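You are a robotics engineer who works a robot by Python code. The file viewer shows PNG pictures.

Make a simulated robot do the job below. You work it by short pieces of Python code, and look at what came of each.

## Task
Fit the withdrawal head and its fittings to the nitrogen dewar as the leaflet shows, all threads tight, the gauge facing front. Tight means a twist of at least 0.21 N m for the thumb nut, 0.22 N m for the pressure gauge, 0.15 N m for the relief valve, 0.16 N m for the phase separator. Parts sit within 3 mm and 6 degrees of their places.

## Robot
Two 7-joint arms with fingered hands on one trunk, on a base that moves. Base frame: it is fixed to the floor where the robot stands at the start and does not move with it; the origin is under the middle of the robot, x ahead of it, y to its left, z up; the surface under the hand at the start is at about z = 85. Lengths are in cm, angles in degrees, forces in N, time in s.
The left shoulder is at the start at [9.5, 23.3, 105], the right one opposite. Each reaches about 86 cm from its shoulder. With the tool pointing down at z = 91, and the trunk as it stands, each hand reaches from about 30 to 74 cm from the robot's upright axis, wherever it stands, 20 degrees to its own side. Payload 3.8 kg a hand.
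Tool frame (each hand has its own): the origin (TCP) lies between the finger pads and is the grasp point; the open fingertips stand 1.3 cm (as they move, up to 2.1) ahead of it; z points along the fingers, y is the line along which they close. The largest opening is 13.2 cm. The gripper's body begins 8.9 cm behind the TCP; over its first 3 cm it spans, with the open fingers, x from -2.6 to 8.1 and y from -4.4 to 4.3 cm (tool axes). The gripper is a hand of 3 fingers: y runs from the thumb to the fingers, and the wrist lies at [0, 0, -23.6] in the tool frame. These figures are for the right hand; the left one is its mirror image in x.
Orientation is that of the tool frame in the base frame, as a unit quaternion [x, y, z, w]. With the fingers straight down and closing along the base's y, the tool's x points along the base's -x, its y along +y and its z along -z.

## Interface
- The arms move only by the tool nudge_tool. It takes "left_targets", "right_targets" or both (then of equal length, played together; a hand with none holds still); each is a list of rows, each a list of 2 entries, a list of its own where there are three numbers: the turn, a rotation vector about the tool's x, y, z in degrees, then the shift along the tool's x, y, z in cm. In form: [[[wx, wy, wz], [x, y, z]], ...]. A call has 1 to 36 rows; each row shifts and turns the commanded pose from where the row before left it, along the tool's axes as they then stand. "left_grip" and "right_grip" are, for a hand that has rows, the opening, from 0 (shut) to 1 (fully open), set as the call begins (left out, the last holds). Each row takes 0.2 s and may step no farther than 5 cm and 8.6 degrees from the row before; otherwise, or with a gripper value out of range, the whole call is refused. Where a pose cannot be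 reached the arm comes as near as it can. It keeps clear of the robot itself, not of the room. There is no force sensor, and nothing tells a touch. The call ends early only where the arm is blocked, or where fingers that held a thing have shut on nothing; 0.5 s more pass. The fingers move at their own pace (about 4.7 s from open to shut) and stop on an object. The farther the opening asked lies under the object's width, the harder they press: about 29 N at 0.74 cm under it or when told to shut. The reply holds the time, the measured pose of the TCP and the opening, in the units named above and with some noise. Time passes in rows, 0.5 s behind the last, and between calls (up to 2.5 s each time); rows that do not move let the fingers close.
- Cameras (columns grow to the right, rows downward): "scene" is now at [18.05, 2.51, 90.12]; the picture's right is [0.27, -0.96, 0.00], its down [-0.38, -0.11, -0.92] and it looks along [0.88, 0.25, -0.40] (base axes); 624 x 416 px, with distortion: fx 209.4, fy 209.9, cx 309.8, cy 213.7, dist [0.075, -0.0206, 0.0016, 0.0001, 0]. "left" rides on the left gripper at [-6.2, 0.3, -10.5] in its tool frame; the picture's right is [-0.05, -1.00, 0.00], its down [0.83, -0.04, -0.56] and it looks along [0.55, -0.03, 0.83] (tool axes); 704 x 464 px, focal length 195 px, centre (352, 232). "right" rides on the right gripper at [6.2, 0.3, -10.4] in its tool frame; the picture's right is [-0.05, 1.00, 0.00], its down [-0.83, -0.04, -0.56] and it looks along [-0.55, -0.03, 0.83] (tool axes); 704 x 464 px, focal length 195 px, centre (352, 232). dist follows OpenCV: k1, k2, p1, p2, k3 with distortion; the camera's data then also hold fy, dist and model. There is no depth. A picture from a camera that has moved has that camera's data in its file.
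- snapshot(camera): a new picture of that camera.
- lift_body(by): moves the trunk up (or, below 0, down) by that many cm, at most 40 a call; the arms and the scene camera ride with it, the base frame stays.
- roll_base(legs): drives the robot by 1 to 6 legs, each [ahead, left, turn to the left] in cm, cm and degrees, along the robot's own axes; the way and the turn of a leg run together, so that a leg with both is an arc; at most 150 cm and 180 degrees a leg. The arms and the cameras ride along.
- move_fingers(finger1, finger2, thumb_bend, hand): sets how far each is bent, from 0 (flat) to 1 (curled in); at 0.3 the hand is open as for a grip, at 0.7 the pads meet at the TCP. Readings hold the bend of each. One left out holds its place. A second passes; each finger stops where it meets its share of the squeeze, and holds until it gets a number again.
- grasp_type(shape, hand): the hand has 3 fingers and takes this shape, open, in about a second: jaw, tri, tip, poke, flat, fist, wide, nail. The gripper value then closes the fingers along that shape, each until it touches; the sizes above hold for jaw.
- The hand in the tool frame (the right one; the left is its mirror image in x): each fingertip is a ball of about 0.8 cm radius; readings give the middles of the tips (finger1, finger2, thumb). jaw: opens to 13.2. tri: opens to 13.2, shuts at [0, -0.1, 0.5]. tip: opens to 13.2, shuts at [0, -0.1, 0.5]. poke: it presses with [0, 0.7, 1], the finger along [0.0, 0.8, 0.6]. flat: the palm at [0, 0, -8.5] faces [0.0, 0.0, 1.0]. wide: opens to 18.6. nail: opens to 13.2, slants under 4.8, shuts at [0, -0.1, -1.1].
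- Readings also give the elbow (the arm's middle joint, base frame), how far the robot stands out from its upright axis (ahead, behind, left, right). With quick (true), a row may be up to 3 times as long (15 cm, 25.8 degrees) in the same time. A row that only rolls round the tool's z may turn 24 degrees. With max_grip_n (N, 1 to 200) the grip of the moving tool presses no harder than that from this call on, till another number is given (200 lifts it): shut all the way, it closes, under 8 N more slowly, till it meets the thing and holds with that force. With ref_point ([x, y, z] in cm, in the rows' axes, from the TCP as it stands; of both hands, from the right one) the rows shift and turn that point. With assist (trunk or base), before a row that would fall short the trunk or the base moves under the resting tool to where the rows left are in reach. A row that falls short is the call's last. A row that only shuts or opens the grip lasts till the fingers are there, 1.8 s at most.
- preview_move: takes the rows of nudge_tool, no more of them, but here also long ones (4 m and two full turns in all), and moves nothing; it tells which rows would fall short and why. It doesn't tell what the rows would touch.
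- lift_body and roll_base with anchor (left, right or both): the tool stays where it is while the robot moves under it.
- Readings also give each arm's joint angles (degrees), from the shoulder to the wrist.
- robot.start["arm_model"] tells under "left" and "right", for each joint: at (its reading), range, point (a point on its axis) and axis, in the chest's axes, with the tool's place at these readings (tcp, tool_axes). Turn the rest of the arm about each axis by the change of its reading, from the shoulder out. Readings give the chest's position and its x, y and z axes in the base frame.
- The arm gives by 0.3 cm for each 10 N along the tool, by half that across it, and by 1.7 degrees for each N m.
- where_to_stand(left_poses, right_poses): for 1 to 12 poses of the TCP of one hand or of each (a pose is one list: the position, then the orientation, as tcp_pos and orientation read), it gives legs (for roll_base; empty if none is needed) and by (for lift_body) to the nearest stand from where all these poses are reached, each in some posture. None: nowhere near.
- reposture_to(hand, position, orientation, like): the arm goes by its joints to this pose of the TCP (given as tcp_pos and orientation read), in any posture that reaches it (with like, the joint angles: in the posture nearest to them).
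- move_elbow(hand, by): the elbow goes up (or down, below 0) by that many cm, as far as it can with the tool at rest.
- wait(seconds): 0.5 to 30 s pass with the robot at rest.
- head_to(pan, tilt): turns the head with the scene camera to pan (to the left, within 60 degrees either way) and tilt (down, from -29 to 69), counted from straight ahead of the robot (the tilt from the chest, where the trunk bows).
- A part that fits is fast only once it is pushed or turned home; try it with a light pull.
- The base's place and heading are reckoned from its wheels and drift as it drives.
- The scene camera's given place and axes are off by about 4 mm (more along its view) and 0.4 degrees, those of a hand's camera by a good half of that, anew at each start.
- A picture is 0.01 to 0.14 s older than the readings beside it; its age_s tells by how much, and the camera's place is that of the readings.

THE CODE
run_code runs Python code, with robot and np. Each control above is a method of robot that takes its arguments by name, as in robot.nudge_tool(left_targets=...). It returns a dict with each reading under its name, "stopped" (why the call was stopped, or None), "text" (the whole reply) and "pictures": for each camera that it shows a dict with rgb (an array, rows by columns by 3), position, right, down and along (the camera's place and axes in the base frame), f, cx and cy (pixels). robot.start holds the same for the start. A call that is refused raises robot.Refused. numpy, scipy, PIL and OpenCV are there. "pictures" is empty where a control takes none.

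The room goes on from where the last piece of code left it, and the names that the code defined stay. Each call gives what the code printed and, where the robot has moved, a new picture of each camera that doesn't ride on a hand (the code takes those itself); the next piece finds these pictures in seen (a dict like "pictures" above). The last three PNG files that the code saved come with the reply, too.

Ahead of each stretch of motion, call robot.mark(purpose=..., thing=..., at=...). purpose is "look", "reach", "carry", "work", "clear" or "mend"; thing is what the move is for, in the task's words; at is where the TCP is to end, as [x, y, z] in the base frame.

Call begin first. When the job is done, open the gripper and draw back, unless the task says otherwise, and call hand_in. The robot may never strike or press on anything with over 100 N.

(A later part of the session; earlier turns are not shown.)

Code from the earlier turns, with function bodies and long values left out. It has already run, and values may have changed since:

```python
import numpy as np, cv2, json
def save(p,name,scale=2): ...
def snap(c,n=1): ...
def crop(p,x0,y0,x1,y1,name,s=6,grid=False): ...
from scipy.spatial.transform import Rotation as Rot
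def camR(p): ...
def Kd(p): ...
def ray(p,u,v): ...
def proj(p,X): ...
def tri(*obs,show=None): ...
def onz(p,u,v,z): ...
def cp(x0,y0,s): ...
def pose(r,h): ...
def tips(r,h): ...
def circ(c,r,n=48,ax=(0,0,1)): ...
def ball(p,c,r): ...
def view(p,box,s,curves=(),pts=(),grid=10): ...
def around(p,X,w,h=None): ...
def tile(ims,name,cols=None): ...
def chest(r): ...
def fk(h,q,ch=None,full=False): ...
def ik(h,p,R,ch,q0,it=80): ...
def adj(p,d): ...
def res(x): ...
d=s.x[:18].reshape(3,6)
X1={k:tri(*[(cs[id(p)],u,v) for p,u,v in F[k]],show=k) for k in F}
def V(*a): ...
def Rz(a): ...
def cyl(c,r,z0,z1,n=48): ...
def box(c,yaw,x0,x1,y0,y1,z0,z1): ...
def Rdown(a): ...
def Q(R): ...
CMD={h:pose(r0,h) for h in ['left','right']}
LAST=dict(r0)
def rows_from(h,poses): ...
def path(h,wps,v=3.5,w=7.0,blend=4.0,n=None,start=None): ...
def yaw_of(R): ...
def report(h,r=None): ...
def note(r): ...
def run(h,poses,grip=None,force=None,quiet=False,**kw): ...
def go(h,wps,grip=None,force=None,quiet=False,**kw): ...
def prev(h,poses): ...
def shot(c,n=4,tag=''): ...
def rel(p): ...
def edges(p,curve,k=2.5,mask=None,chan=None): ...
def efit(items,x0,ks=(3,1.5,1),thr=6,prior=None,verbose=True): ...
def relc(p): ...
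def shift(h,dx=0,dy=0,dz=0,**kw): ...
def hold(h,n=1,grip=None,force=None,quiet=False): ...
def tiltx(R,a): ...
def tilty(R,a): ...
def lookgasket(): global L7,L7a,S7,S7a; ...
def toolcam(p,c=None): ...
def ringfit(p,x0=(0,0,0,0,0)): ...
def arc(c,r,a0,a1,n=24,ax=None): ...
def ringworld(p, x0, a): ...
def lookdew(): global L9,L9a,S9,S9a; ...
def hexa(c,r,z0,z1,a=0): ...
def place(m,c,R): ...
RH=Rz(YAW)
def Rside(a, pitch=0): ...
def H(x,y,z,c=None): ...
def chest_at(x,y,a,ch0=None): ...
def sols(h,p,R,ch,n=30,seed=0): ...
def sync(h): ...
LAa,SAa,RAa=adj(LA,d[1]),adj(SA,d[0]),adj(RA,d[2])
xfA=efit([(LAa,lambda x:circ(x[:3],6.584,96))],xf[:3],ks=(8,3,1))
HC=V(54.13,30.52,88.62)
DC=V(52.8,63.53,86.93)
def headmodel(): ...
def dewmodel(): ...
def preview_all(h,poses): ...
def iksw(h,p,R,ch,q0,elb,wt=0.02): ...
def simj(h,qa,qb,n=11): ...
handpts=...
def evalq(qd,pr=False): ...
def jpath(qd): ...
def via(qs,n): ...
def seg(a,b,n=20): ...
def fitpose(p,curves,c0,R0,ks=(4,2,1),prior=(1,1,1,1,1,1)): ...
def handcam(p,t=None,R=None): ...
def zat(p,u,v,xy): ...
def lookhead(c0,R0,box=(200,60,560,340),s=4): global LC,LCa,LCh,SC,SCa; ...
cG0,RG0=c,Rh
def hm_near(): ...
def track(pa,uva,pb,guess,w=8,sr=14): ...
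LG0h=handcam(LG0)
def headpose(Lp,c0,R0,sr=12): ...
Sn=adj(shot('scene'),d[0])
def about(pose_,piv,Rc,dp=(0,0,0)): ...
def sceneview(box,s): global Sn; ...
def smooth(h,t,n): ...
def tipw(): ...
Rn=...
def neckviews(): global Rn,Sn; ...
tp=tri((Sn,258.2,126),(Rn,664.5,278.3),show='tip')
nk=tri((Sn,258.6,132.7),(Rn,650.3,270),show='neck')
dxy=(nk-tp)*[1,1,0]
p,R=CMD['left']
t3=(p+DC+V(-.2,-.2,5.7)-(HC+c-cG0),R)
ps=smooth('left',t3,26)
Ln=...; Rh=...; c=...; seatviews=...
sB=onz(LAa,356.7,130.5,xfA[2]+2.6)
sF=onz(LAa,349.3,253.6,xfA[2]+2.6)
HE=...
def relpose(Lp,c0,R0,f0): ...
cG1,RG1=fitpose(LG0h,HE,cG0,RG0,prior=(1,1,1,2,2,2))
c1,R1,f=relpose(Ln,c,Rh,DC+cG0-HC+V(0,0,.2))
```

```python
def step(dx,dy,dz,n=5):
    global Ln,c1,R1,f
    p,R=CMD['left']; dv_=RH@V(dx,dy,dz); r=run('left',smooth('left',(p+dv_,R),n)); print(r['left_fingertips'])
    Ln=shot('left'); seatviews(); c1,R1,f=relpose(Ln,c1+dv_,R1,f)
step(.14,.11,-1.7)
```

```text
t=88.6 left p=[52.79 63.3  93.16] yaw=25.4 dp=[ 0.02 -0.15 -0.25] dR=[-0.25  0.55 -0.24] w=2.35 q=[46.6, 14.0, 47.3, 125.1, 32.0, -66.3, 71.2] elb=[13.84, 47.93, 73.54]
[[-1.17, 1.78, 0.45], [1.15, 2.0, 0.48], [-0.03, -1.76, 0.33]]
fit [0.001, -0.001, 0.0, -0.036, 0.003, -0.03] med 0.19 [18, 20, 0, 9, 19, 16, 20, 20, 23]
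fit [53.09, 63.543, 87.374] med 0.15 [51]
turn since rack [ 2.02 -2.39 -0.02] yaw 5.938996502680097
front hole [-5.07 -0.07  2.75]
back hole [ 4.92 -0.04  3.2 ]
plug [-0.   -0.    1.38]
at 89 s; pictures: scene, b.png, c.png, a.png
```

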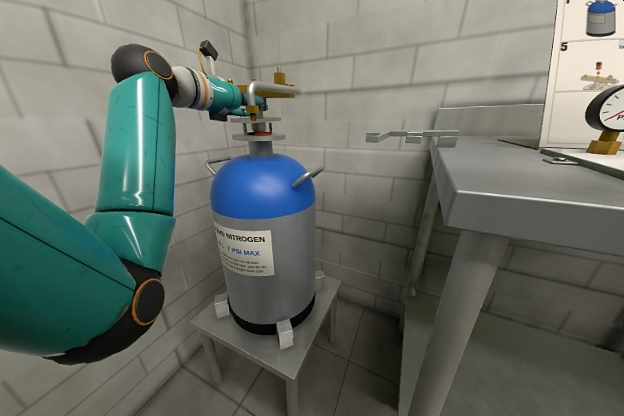

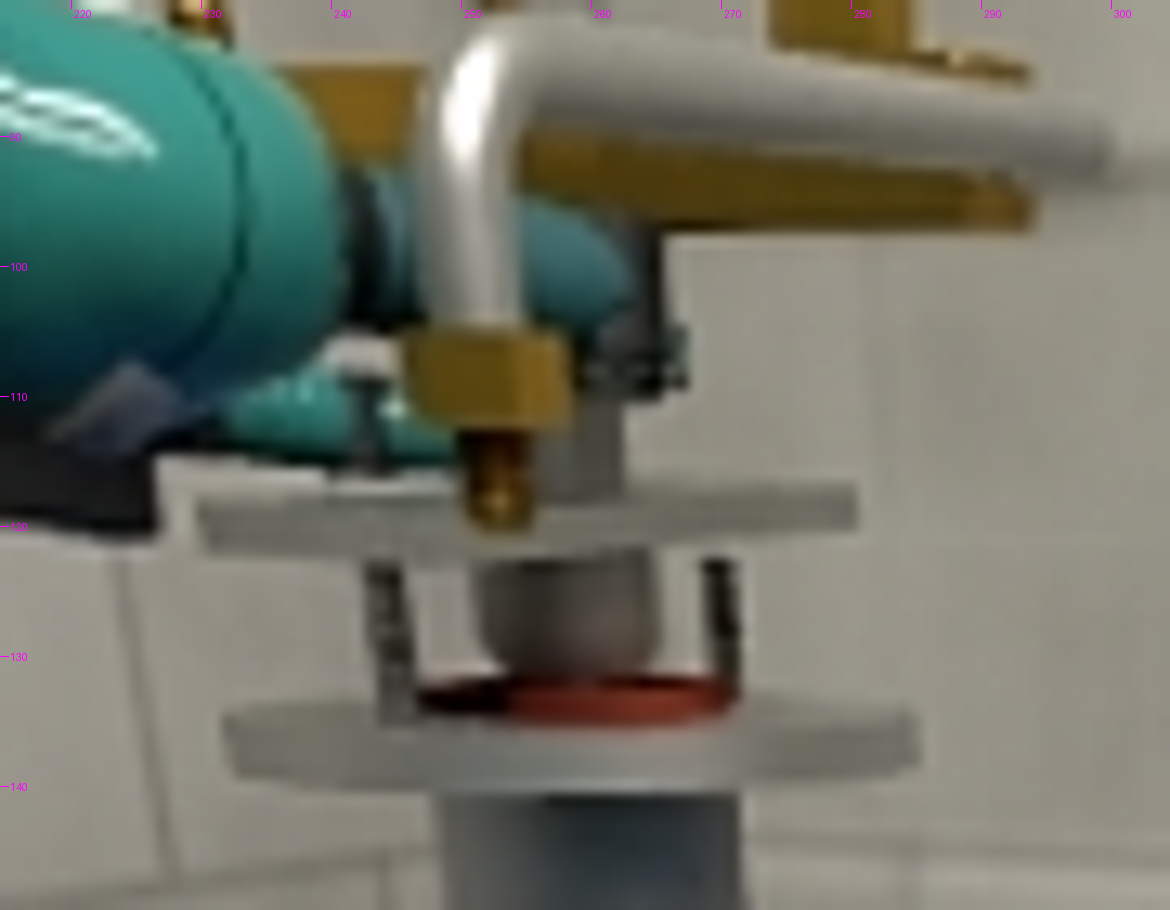

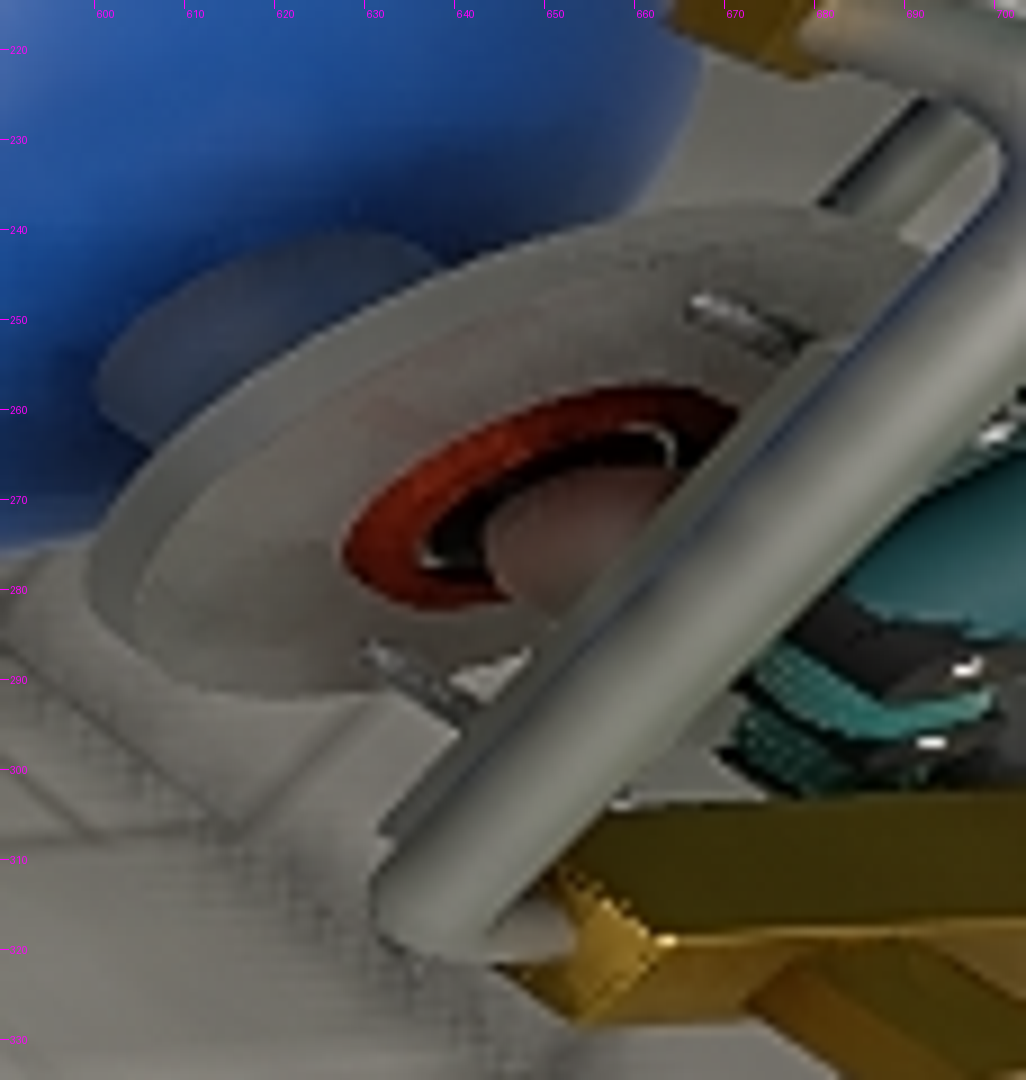

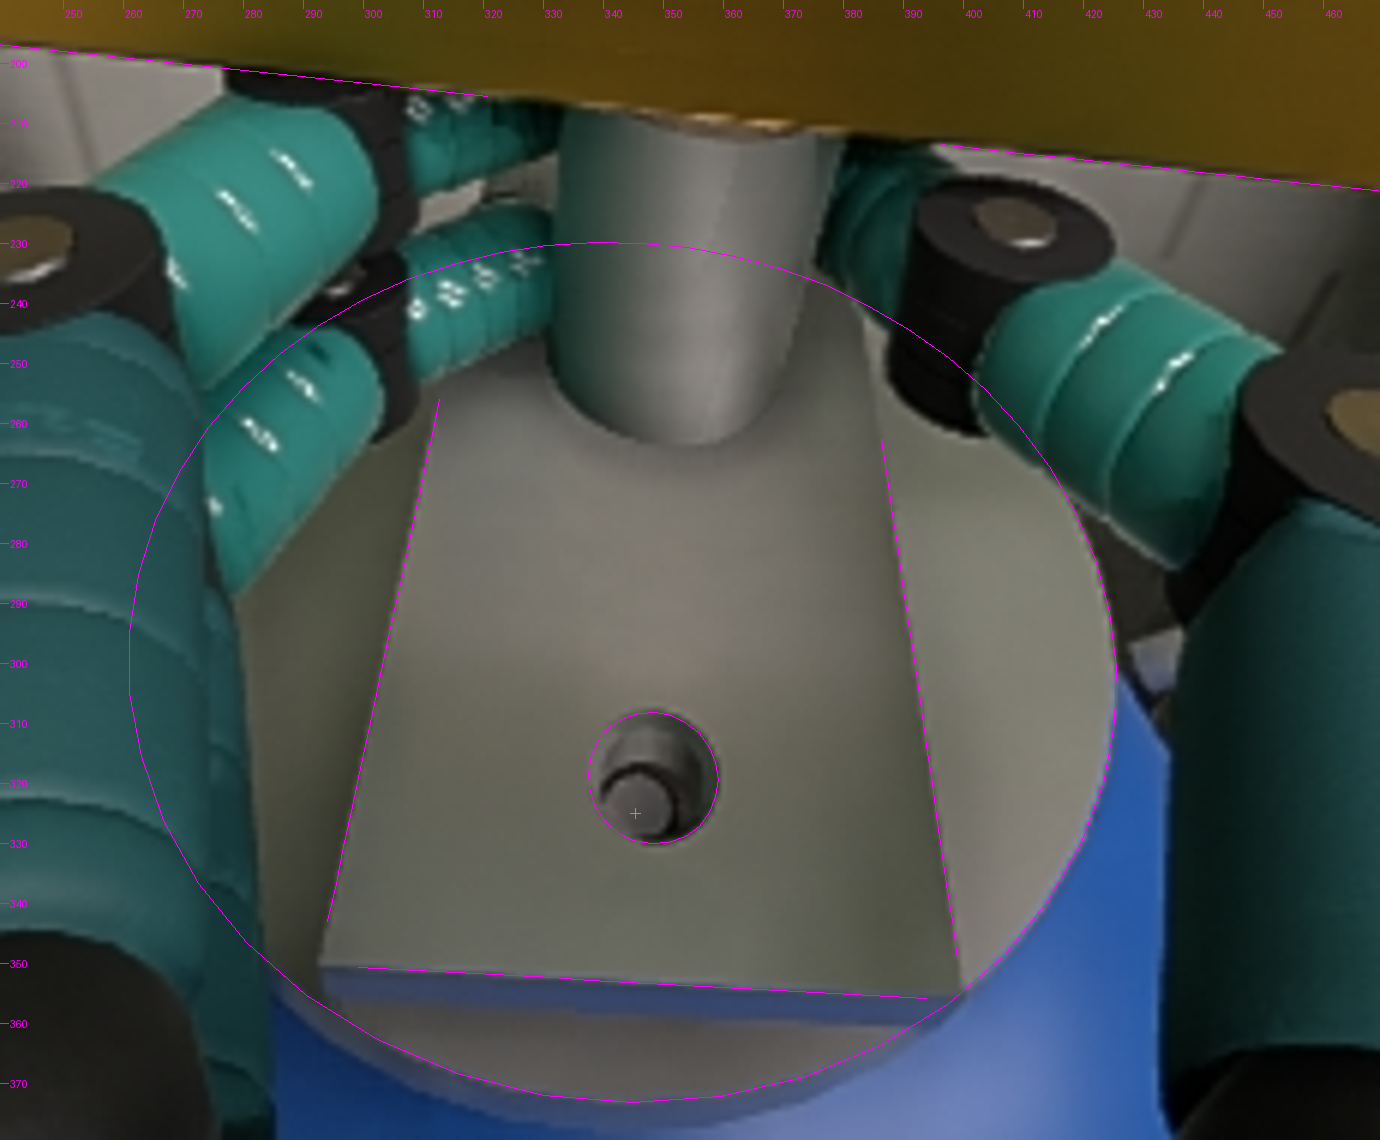

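```python
p,R=CMD['left']; Rc=RG1@R1.T; piv=c1+R1@V(0,0,-.8)
a=(p+RH@V(.06,.04,-1.1),R); b=about(CMD['left'],piv,Rc,RH@V(.06,.04,-2.5))
r=go('left',[a,b],v=0.45,w=1.0,blend=.2); print(r['left_fingertips'])
Ln=shot('left'); seatviews(); c1,R1,f=relpose(Ln,c1+V(.06,.04,-2.5),RG1,f)
```

```text
t=90.7 left p=[52.91 63.47 90.69] yaw=31.9 dp=[-0.04 -0.14 -0.23] dR=[-0.37  0.23 -0.12] w=2.35 q=[45.7, 13.0, 47.4, 123.4, 32.1, -66.1, 71.5] elb=[13.56, 47.56, 72.95]
[[-1.17, 1.78, 0.45], [1.15, 2.0, 0.48], [-0.03, -1.76, 0.33]]
fit [0.038, 0.026, -0.005, -0.115, -0.243, 0.057] med 0.2 [19, 20, 0, 9, 19, 16, 20, 18, 17]
fit [53.037, 63.537, 87.39] med 0.24 [40]
turn since rack [-0.11 -0.24  0.06] yaw 6.057242557335031
front hole [-4.95 -0.05  0.43]
back hole [5.05 0.   0.48]
plug [ 0.06 -0.03 -1.15]
at 91 s; pictures: scene, b.png, c.png, a.png
```

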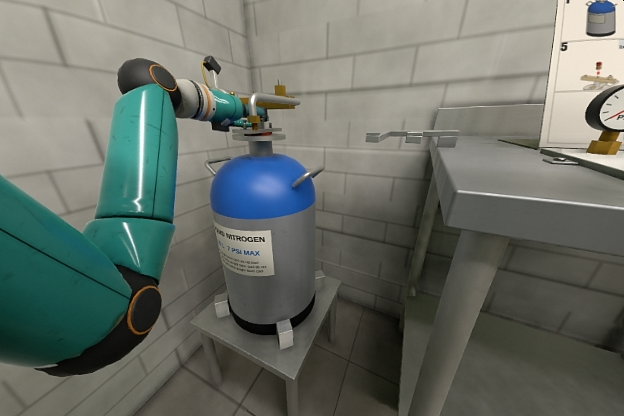

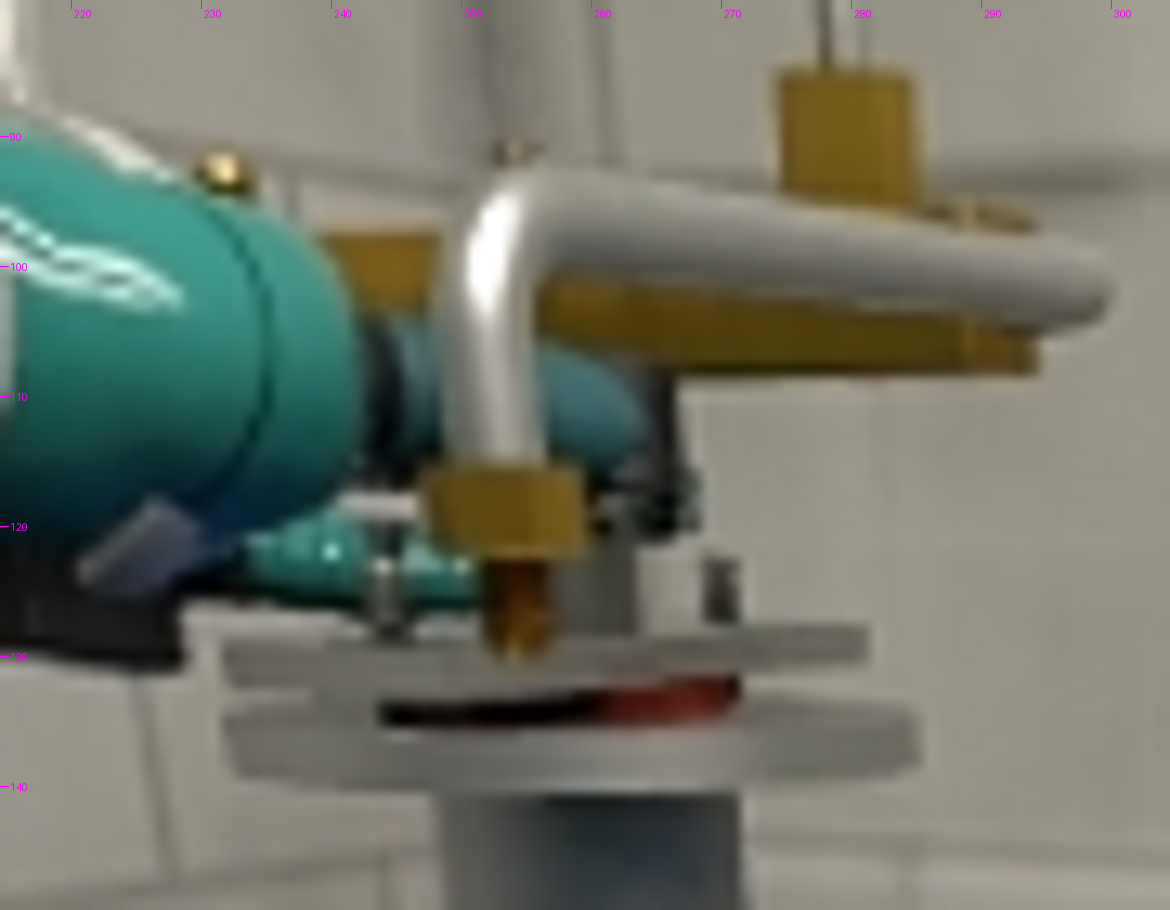

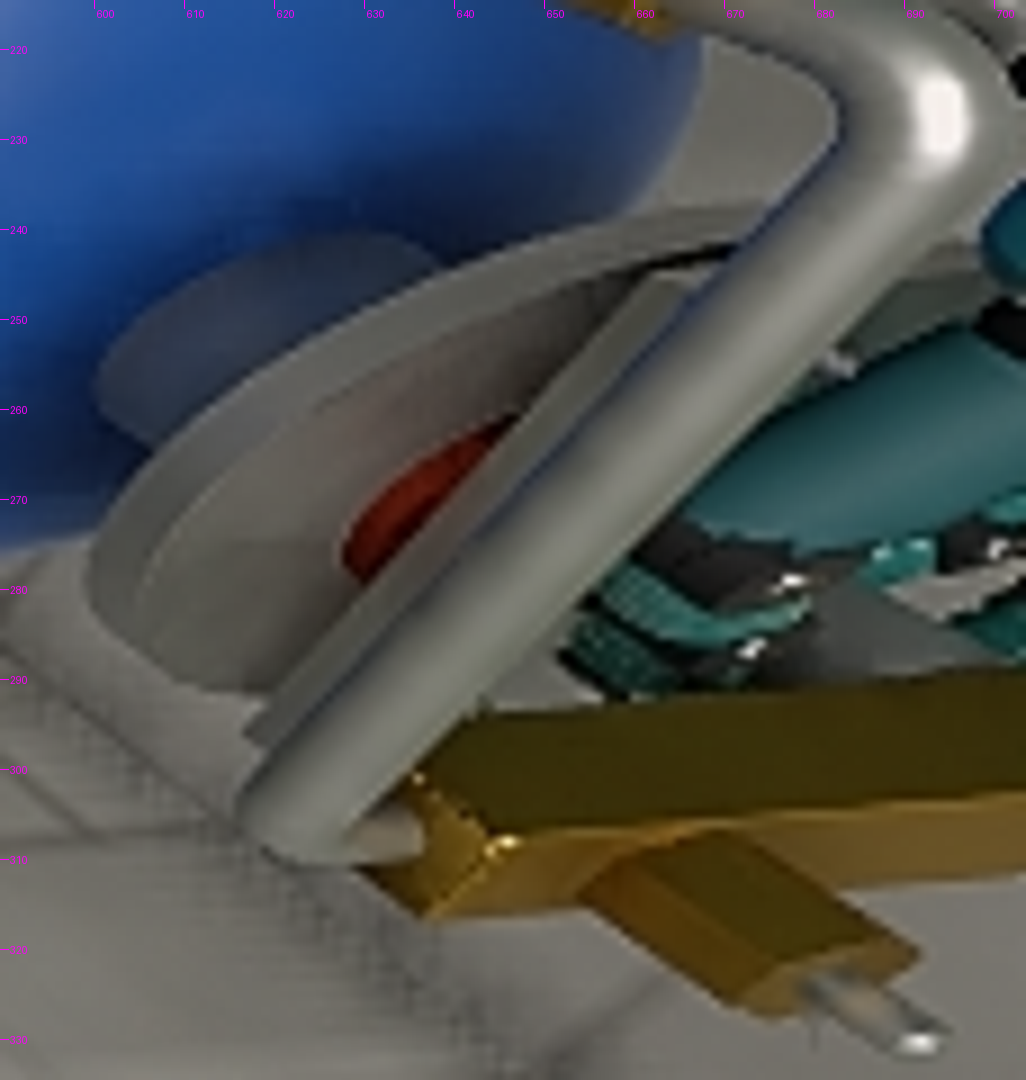

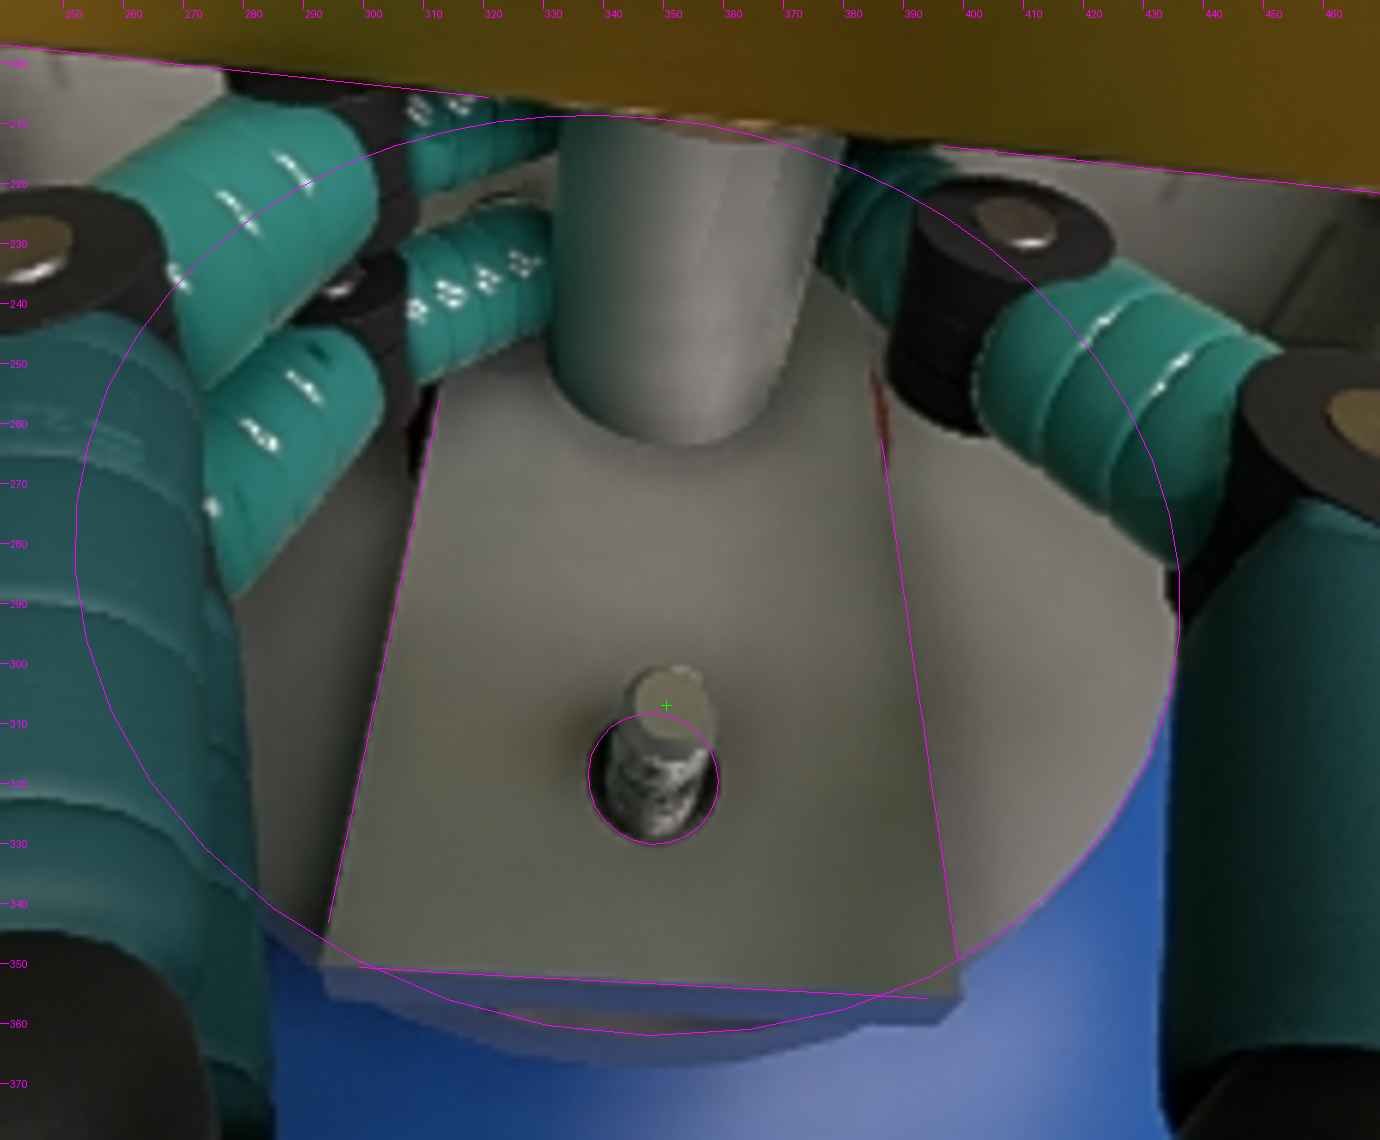

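```python
robot.mark(purpose='work',thing='withdrawal head',at=(CMD['left'][0]+V(0,0,-.35)).tolist())
step(-.02,0,-.35,n=3)
```

```text
t=91.4 left p=[52.93 63.46 90.55] yaw=32.4 dp=[-0.   -0.15 -0.02] dR=[-0.36  0.07 -0.12] w=2.37 q=[45.5, 12.7, 47.4, 123.3, 32.3, -65.6, 71.2] elb=[13.37, 47.55, 72.73]
[[-1.19, 1.73, 0.45], [1.15, 2.0, 0.48], [0.05, -1.92, 0.26]]
fit [-0.004, -0.029, 0.034, -0.162, 0.321, 0.326] med 0.19 [19, 19, 0, 10, 20, 16, 20, 16, 19]
fit [52.931, 63.665, 87.5] med 0.25 [32]
turn since rack [-0.28  0.08  0.38] yaw 6.383084975761126
front hole [-4.89 -0.25  0.04]
back hole [ 5.11 -0.14  0.02]
plug [ 0.11 -0.2  -1.57]
at 91 s; pictures: scene, b.png, c.png, a.png
```

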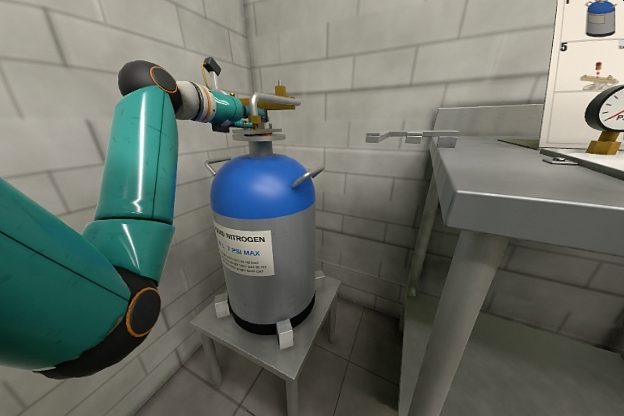

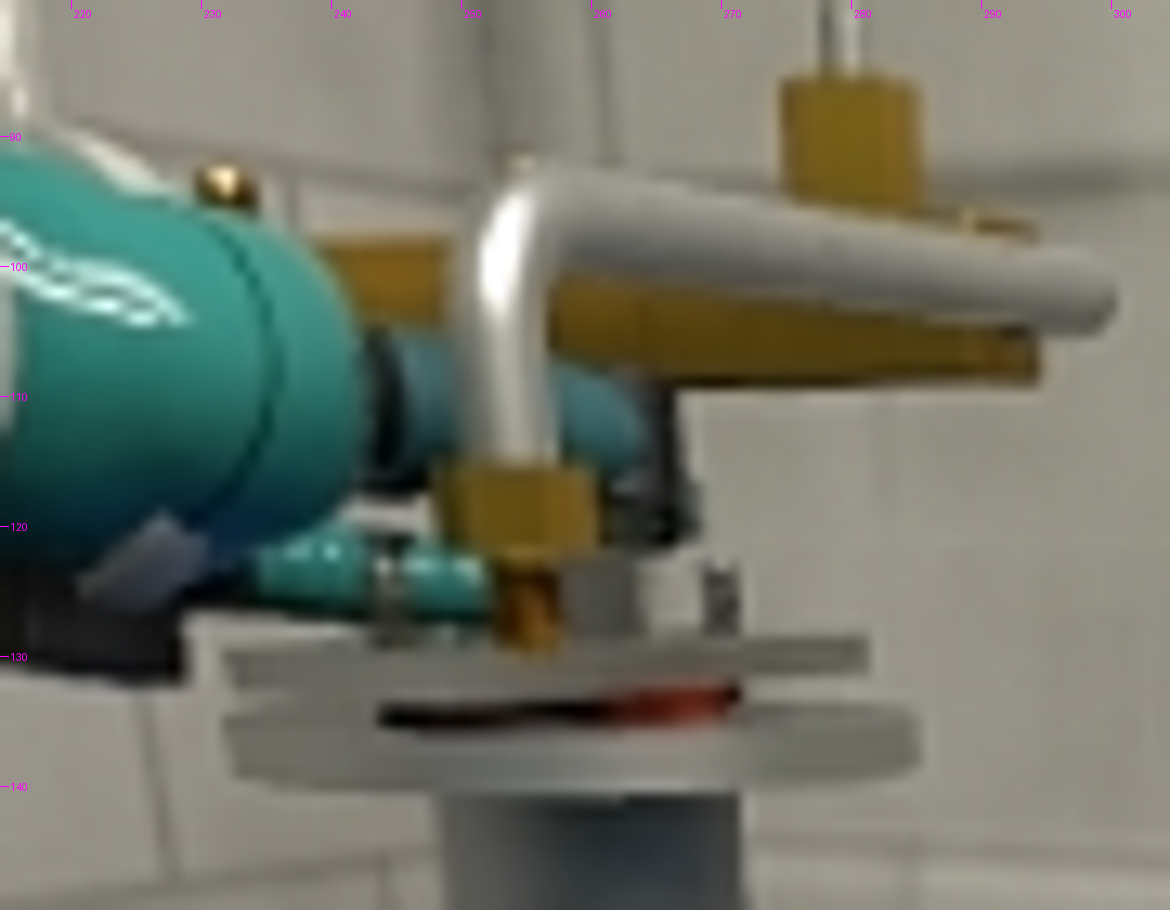

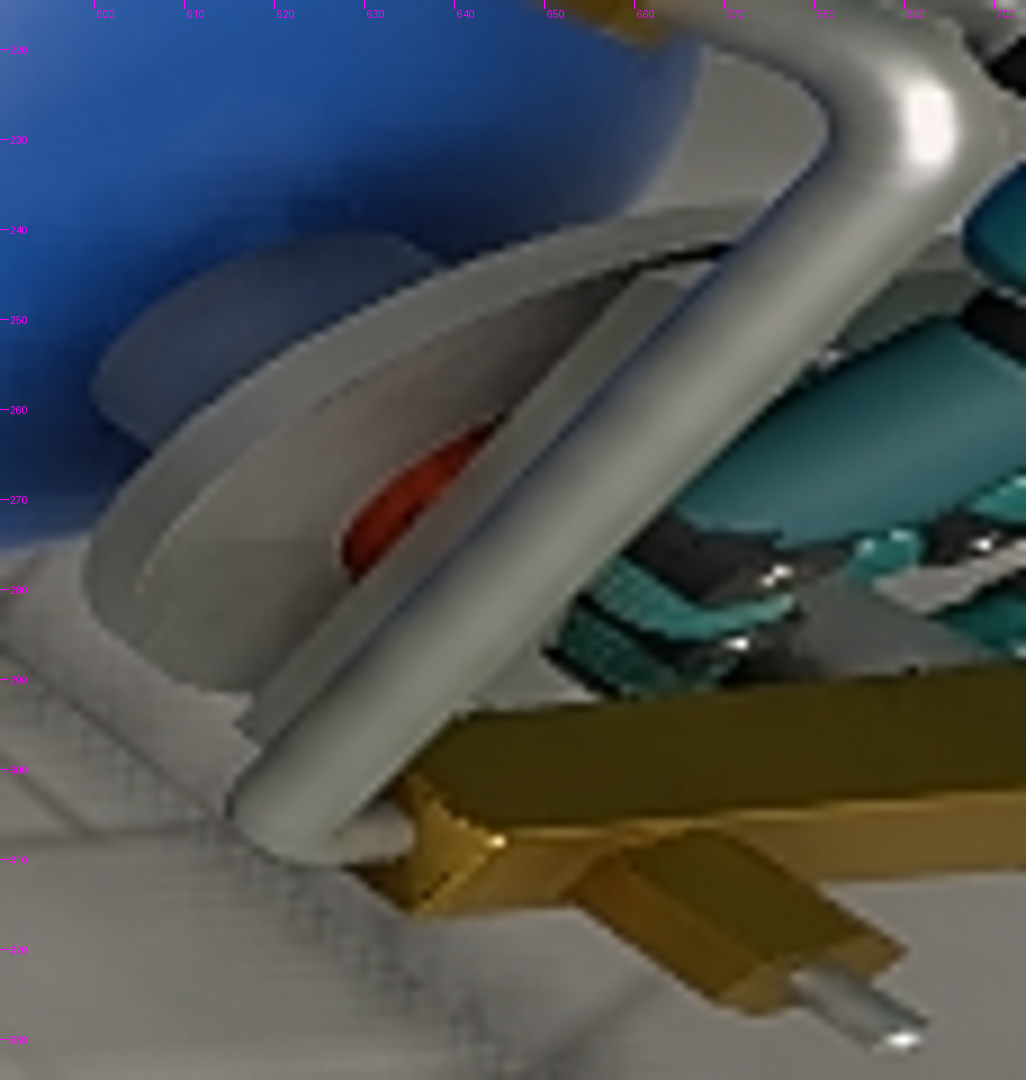

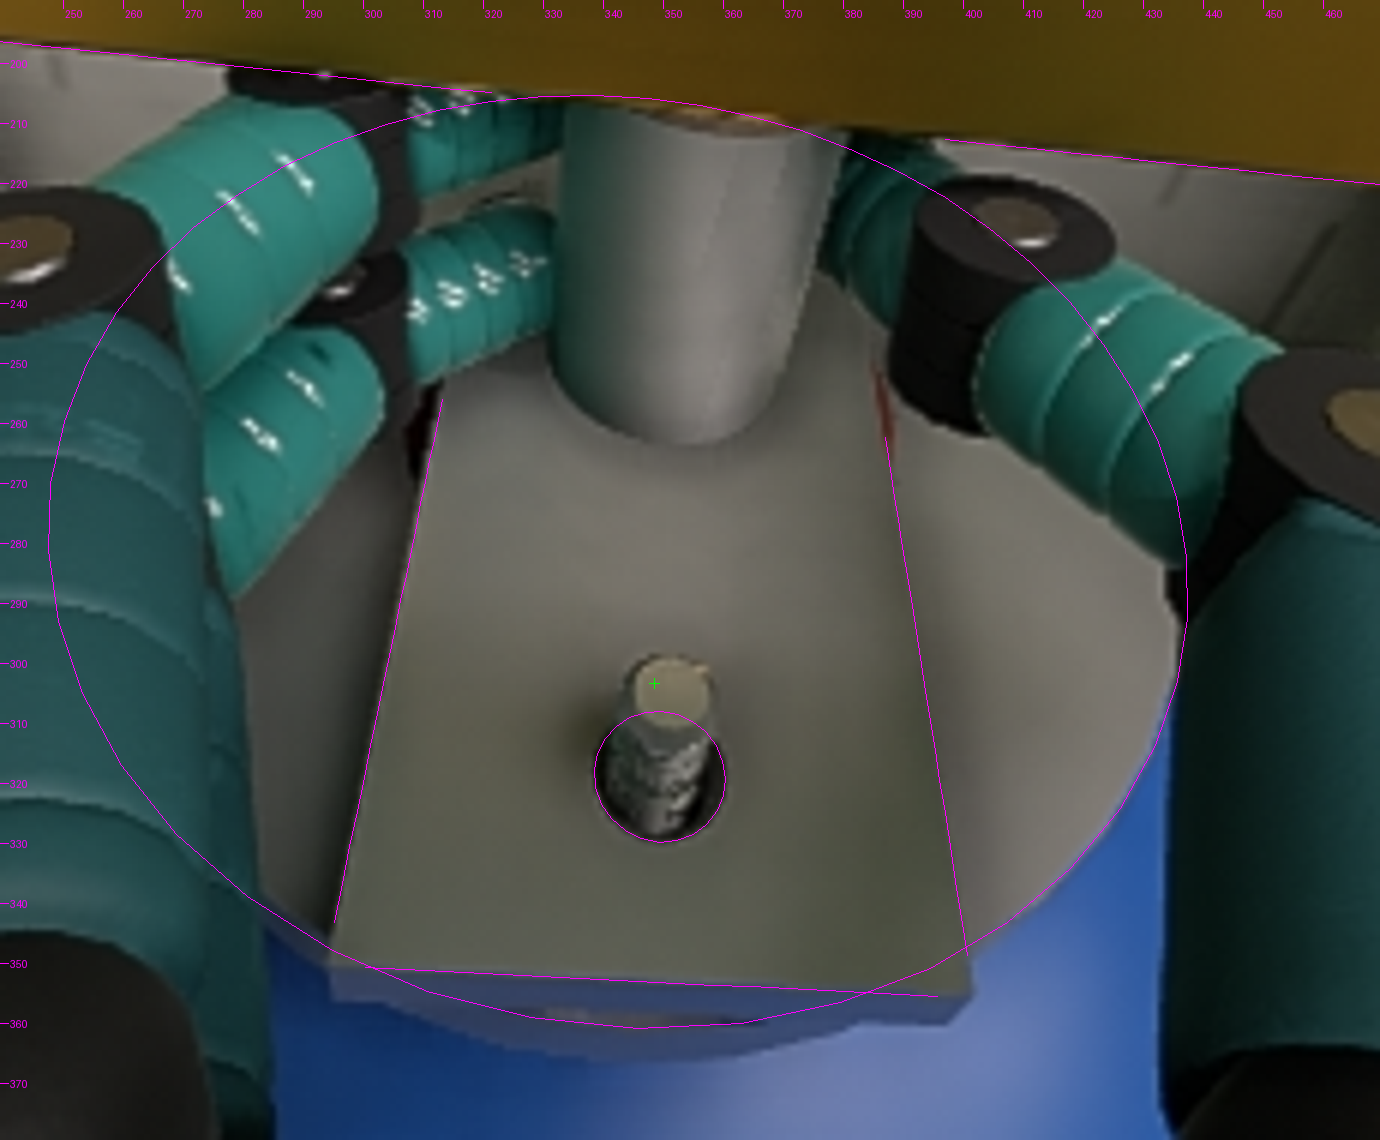

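```python
p,R=CMD['left']; t=p+RH@V(-8.5,0,.5)
robot.mark(purpose='clear',thing='withdrawal head',at=t.tolist())
ps=[(p+V(0,0,.1),R)]*5+path('left',[(p+RH@V(-3,0,.1),R),(t,R)],v=1.6,start=(p+V(0,0,.1),R))
if prev('left',ps):
    r=run('left',ps,grip=5.6)
    Ln=shot('left'); seatviews(); c1,R1,f=relpose(Ln,c1,R1,V(53.05,63.53,87.38)); view(Ln,(200,80,520,340),5).save('a.png')
    ch=chest(LAST); qa=np.array(LAST['left_joint angles'])
    v=via([[8,30,38,132,35,-42,88],[-5,22,22,115,20,-50,88],[8,12,-5,85,0,-60,90]],16)
    for p,R in v: 
        hp=p+handpts@R.T; print(p,R[:,2],'r',np.round(np.linalg.norm(hp[:,:2]-DC[:2],axis=1).min(),1),'outlet',np.round(np.linalg.norm(hp-V(38,50,91),axis=1).min(),1))
    prev('left',v)
```

```text
every row is in reach
t=94.8 left p=[44.58 62.72 90.91] yaw=31.8 dp=[ 0.1  -0.04 -0.16] dR=[-0.28  0.16 -0.04] w=5.62 q=[35.8, 10.0, 52.5, 137.3, 39.4, -70.9, 74.0] elb=[7.18, 47.4, 71.19]
fit [-0.153, -0.004, 0.166, 0.293, 0.132, 0.058] med 0.13 [19, 20, 0, 9, 19, 16, 20, 14, 20]
fit [52.947, 63.522, 87.21] med 0.13 [57]
turn since rack [0.02 0.21 0.44] yaw 6.441590462171231
front hole [-5.05 -0.09  0.5 ]
back hole [4.95 0.03 0.47]
plug [-0.05 -0.03 -1.11]
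[44.42 63.92 90.58] [ 0.98  0.13 -0.15] r 7.6 outlet 7.3
[44.14 64.87 90.06] [ 0.98  0.15 -0.15] r 7.3 outlet 8.3
[43.86 65.55 89.42] [ 0.98  0.16 -0.15] r 7.3 outlet 8.6
[43.56 65.99 88.62] [ 0.97  0.17 -0.15] r 7.5 outlet 8.9
[43.22 66.19 87.65] [ 0.97  0.16 -0.16] r 7.8 outlet 9.0
[42.81 66.19 86.48] [ 0.97  0.15 -0.17] r 8.3 outlet 9.2
[41.21 67.43 78.42] [ 0.92  0.19 -0.34] r 9.3 outlet 14.3
[38.17 68.16 70.16] [ 0.83  0.22 -0.51] r 12.1 outlet 18.3
[33.77 68.27 62.32] [ 0.72  0.24 -0.66] r 16.3 outlet 23.3
[28.14 67.79 55.16] [ 0.57  0.25 -0.78] r 21.8 outlet 29.0
[26.73 65.3  50.1 ] [ 0.49  0.22 -0.84] r 23.5 outlet 31.1
[25.27 62.31 45.52] [ 0.4   0.19 -0.9 ] r 24.4 outlet 33.5
[23.63 59.   41.43] [ 0.31  0.16 -0.94] r 25.5 outlet 36.1
[21.85 55.54 37.89] [ 0.22  0.14 -0.96] r 27.3 outlet 38.2
[19.96 52.07 34.91] [ 0.14  0.13 -0.98] r 29.7 outlet 40.2
[18.   48.74 32.46] [ 0.06  0.13 -0.99] r 32.7 outlet 42.3
every row is in reach
at 95 s; pictures: scene, b.png, c.png, a.png
```

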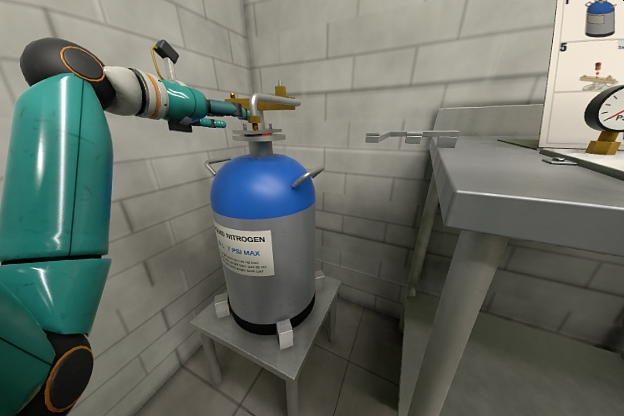

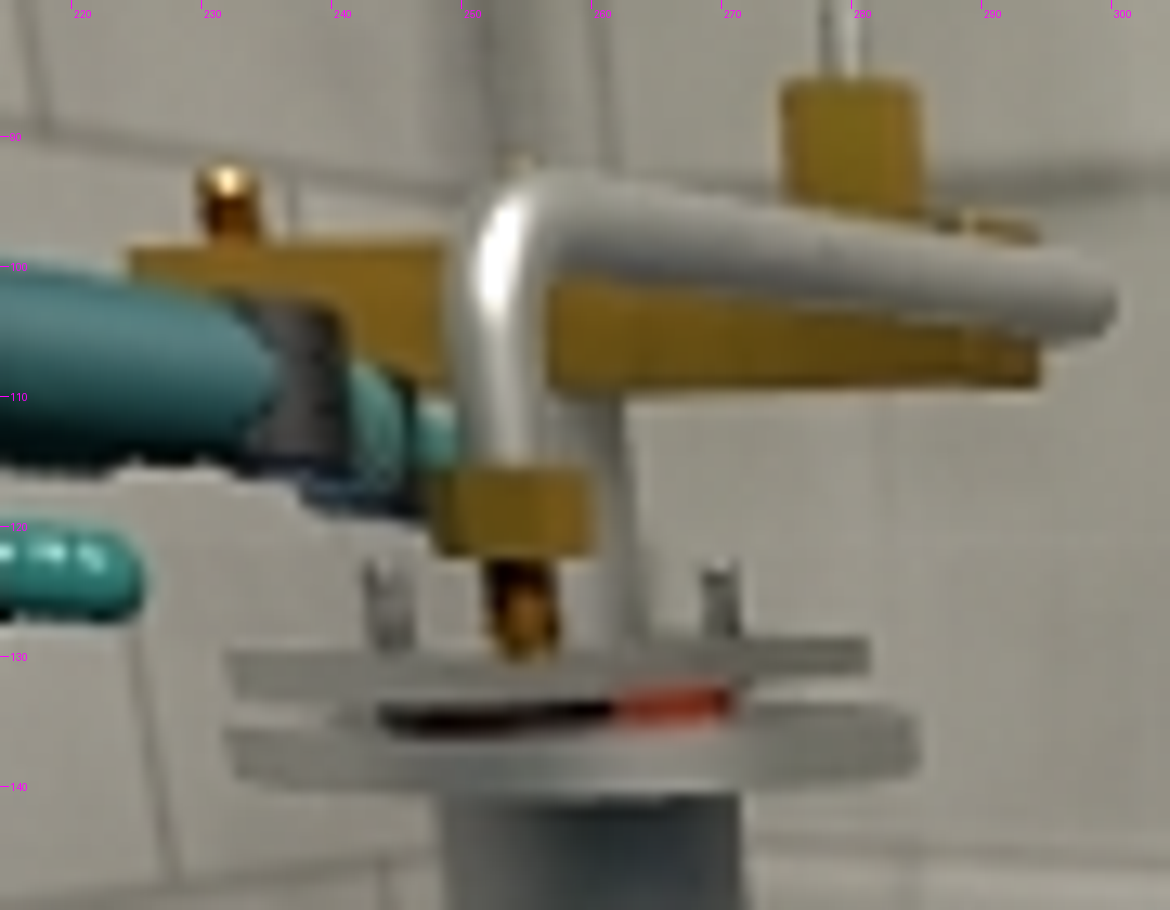

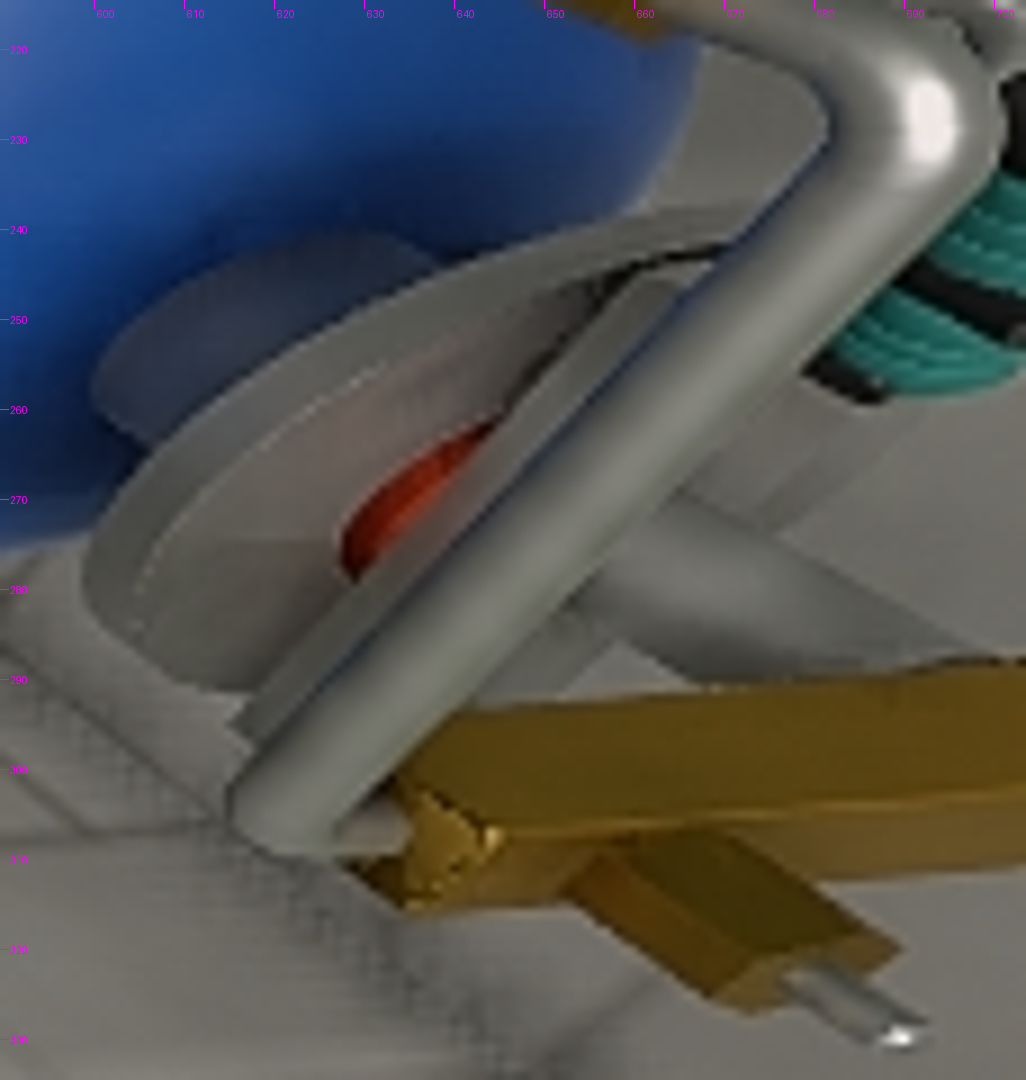

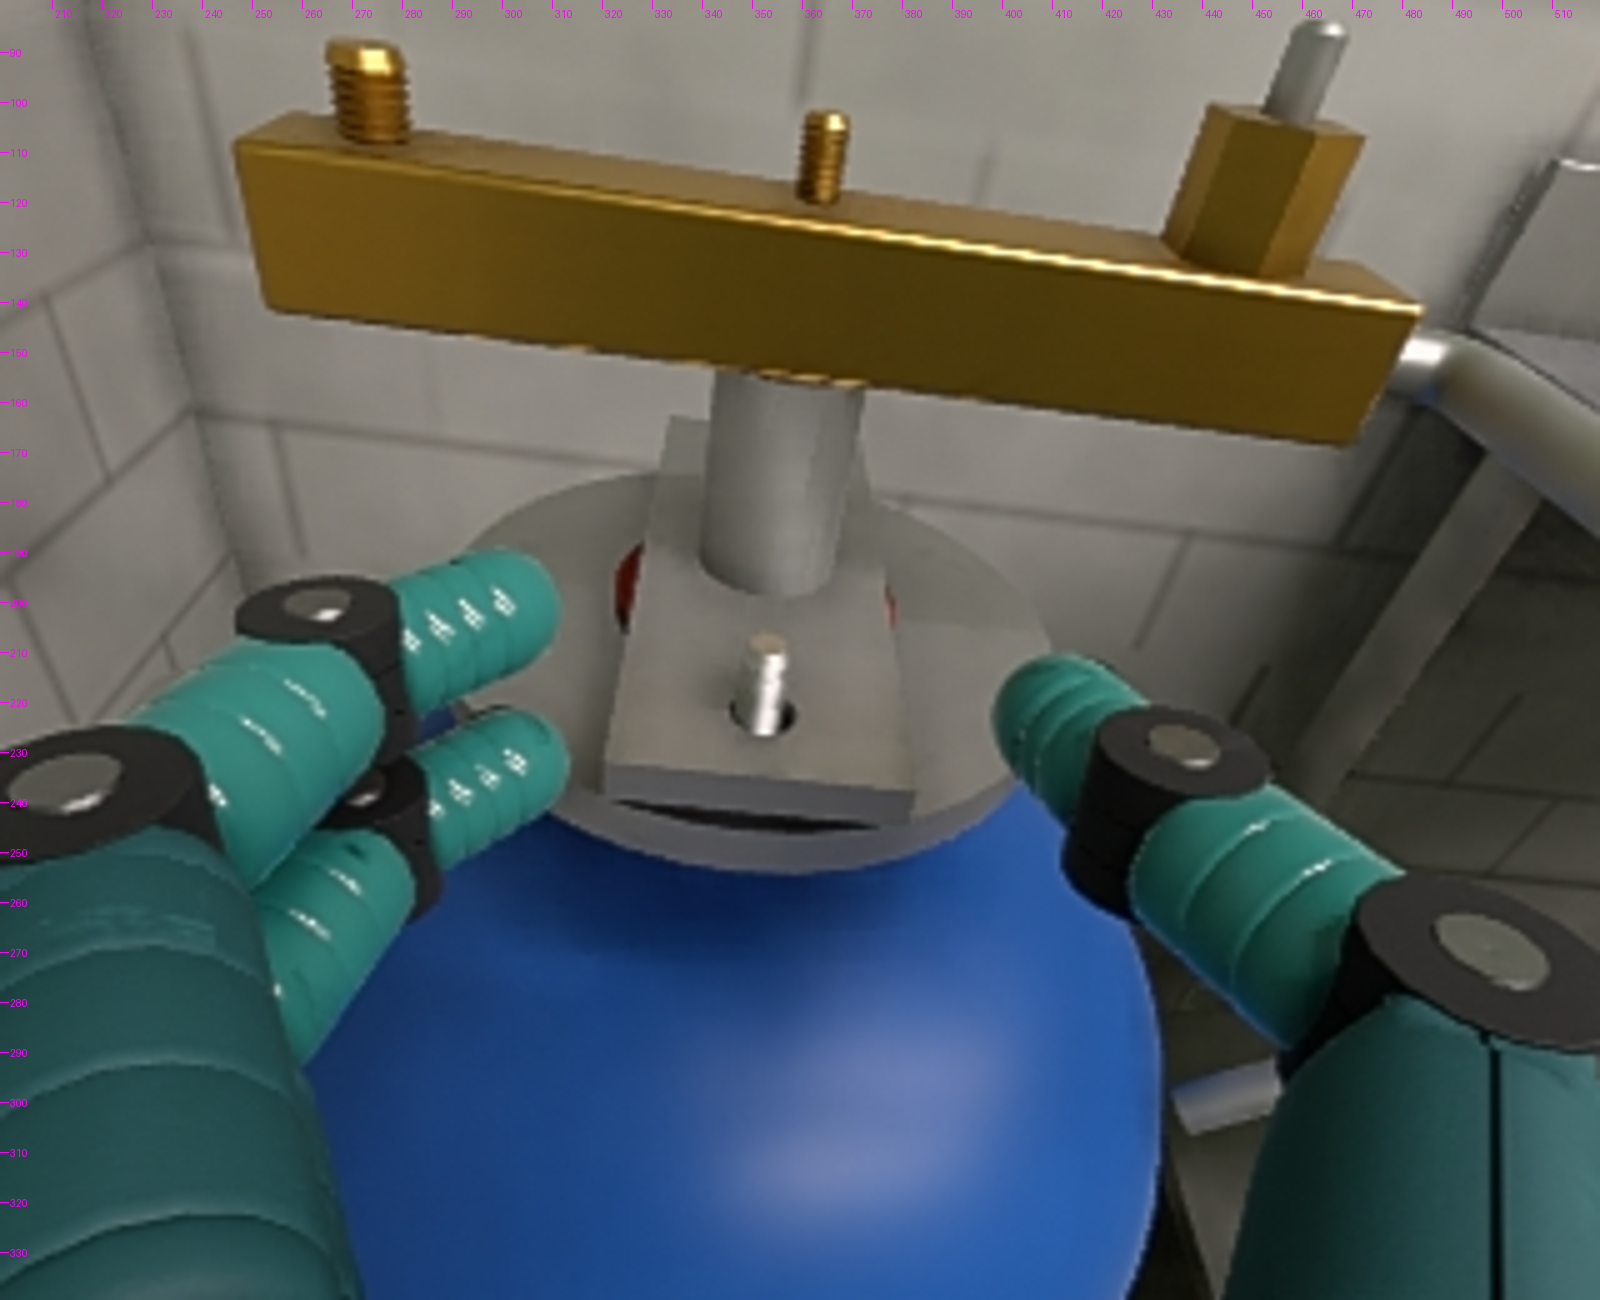

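```python
LSEAT=Ln; SSEAT=Sn
def run2(pl,pr,gl=None,gr=None):
    a=dict(left_targets=rows_from('left',pl),right_targets=rows_from('right',pr))
    if gl is not None: a['left_grip']=gl/13.2
    if gr is not None: a['right_grip']=gr/13.2
    r=robot.nudge_tool(**a); CMD['left']=pl[-1]; CMD['right']=pr[-1]; note(r); report('left'); report('right'); return r
DRIFT=V(-.07,-.18,0)
nB=X1['nutB_top']+DRIFT
sync('right')
pl=path('left',[([34,69,86],Rside(6,12)),([23,63,63],Rside(4,35)),([13,47,42],Rside(0,65))],v=4,n=20,blend=8)
pr=path('right',[([54,-14,100],Rdown(-32)),([nB[0],nB[1],92],Rdown(-37))],n=20)
print(min(np.linalg.norm((p+handpts@R.T)[:,:2]-DC[:2],axis=1).min() for p,R in pl if p[2]<86))
if prev('left',pl) and prev('right',pr):
    robot.mark(purpose='reach',thing='thumb nut',at=[nB[0],nB[1],87.2])
    r=run2(pl,pr,gr=4.4); print(r['right_fingertips'],r['stands out'])
    R1_=shot('right'); print(rel(R1_)[0]); R1a=adj(R1_,d[2]); tr=tips(LAST,'right')
    save(R1_,'a.png'); view(R1a,(260,130,450,280),8,[ball(R1a,t,.8) for t in tr]+cyl(nB,1.5,86.2,87.16)).save('b.png')
```

```text
17.563255742874155
every row is in reach
every row is in reach
t=100.1 left p=[12.87 46.55 42.07] yaw=0.3 dp=[-0.13 -0.45  0.07] dR=[-0.39  0.4   0.15] w=5.62 q=[-18.3, -2.8, 6.3, 110.2, 16.0, -40.1, 70.6] elb=[-21.68, 40.56, 79.27]
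t=100.1 right p=[ 56.81 -17.3   91.84] yaw=-36.7 dp=[ 0.02  0.   -0.16] dR=[ 0.22 -0.07  0.28] w=4.34 q=[117.0, 70.7, -72.1, 65.3, 96.6, -99.2, -31.1] elb=[28.45, -25.89, 110.29]
[[1.26, 3.04, 0.45], [-1.21, 3.03, 0.49], [0.01, -3.09, 0.41]] [68.2, 28.0, 35.8, 49.9]
[  6.12   0.13 -10.37]
at 100 s; pictures: scene, a.png, b.png
```

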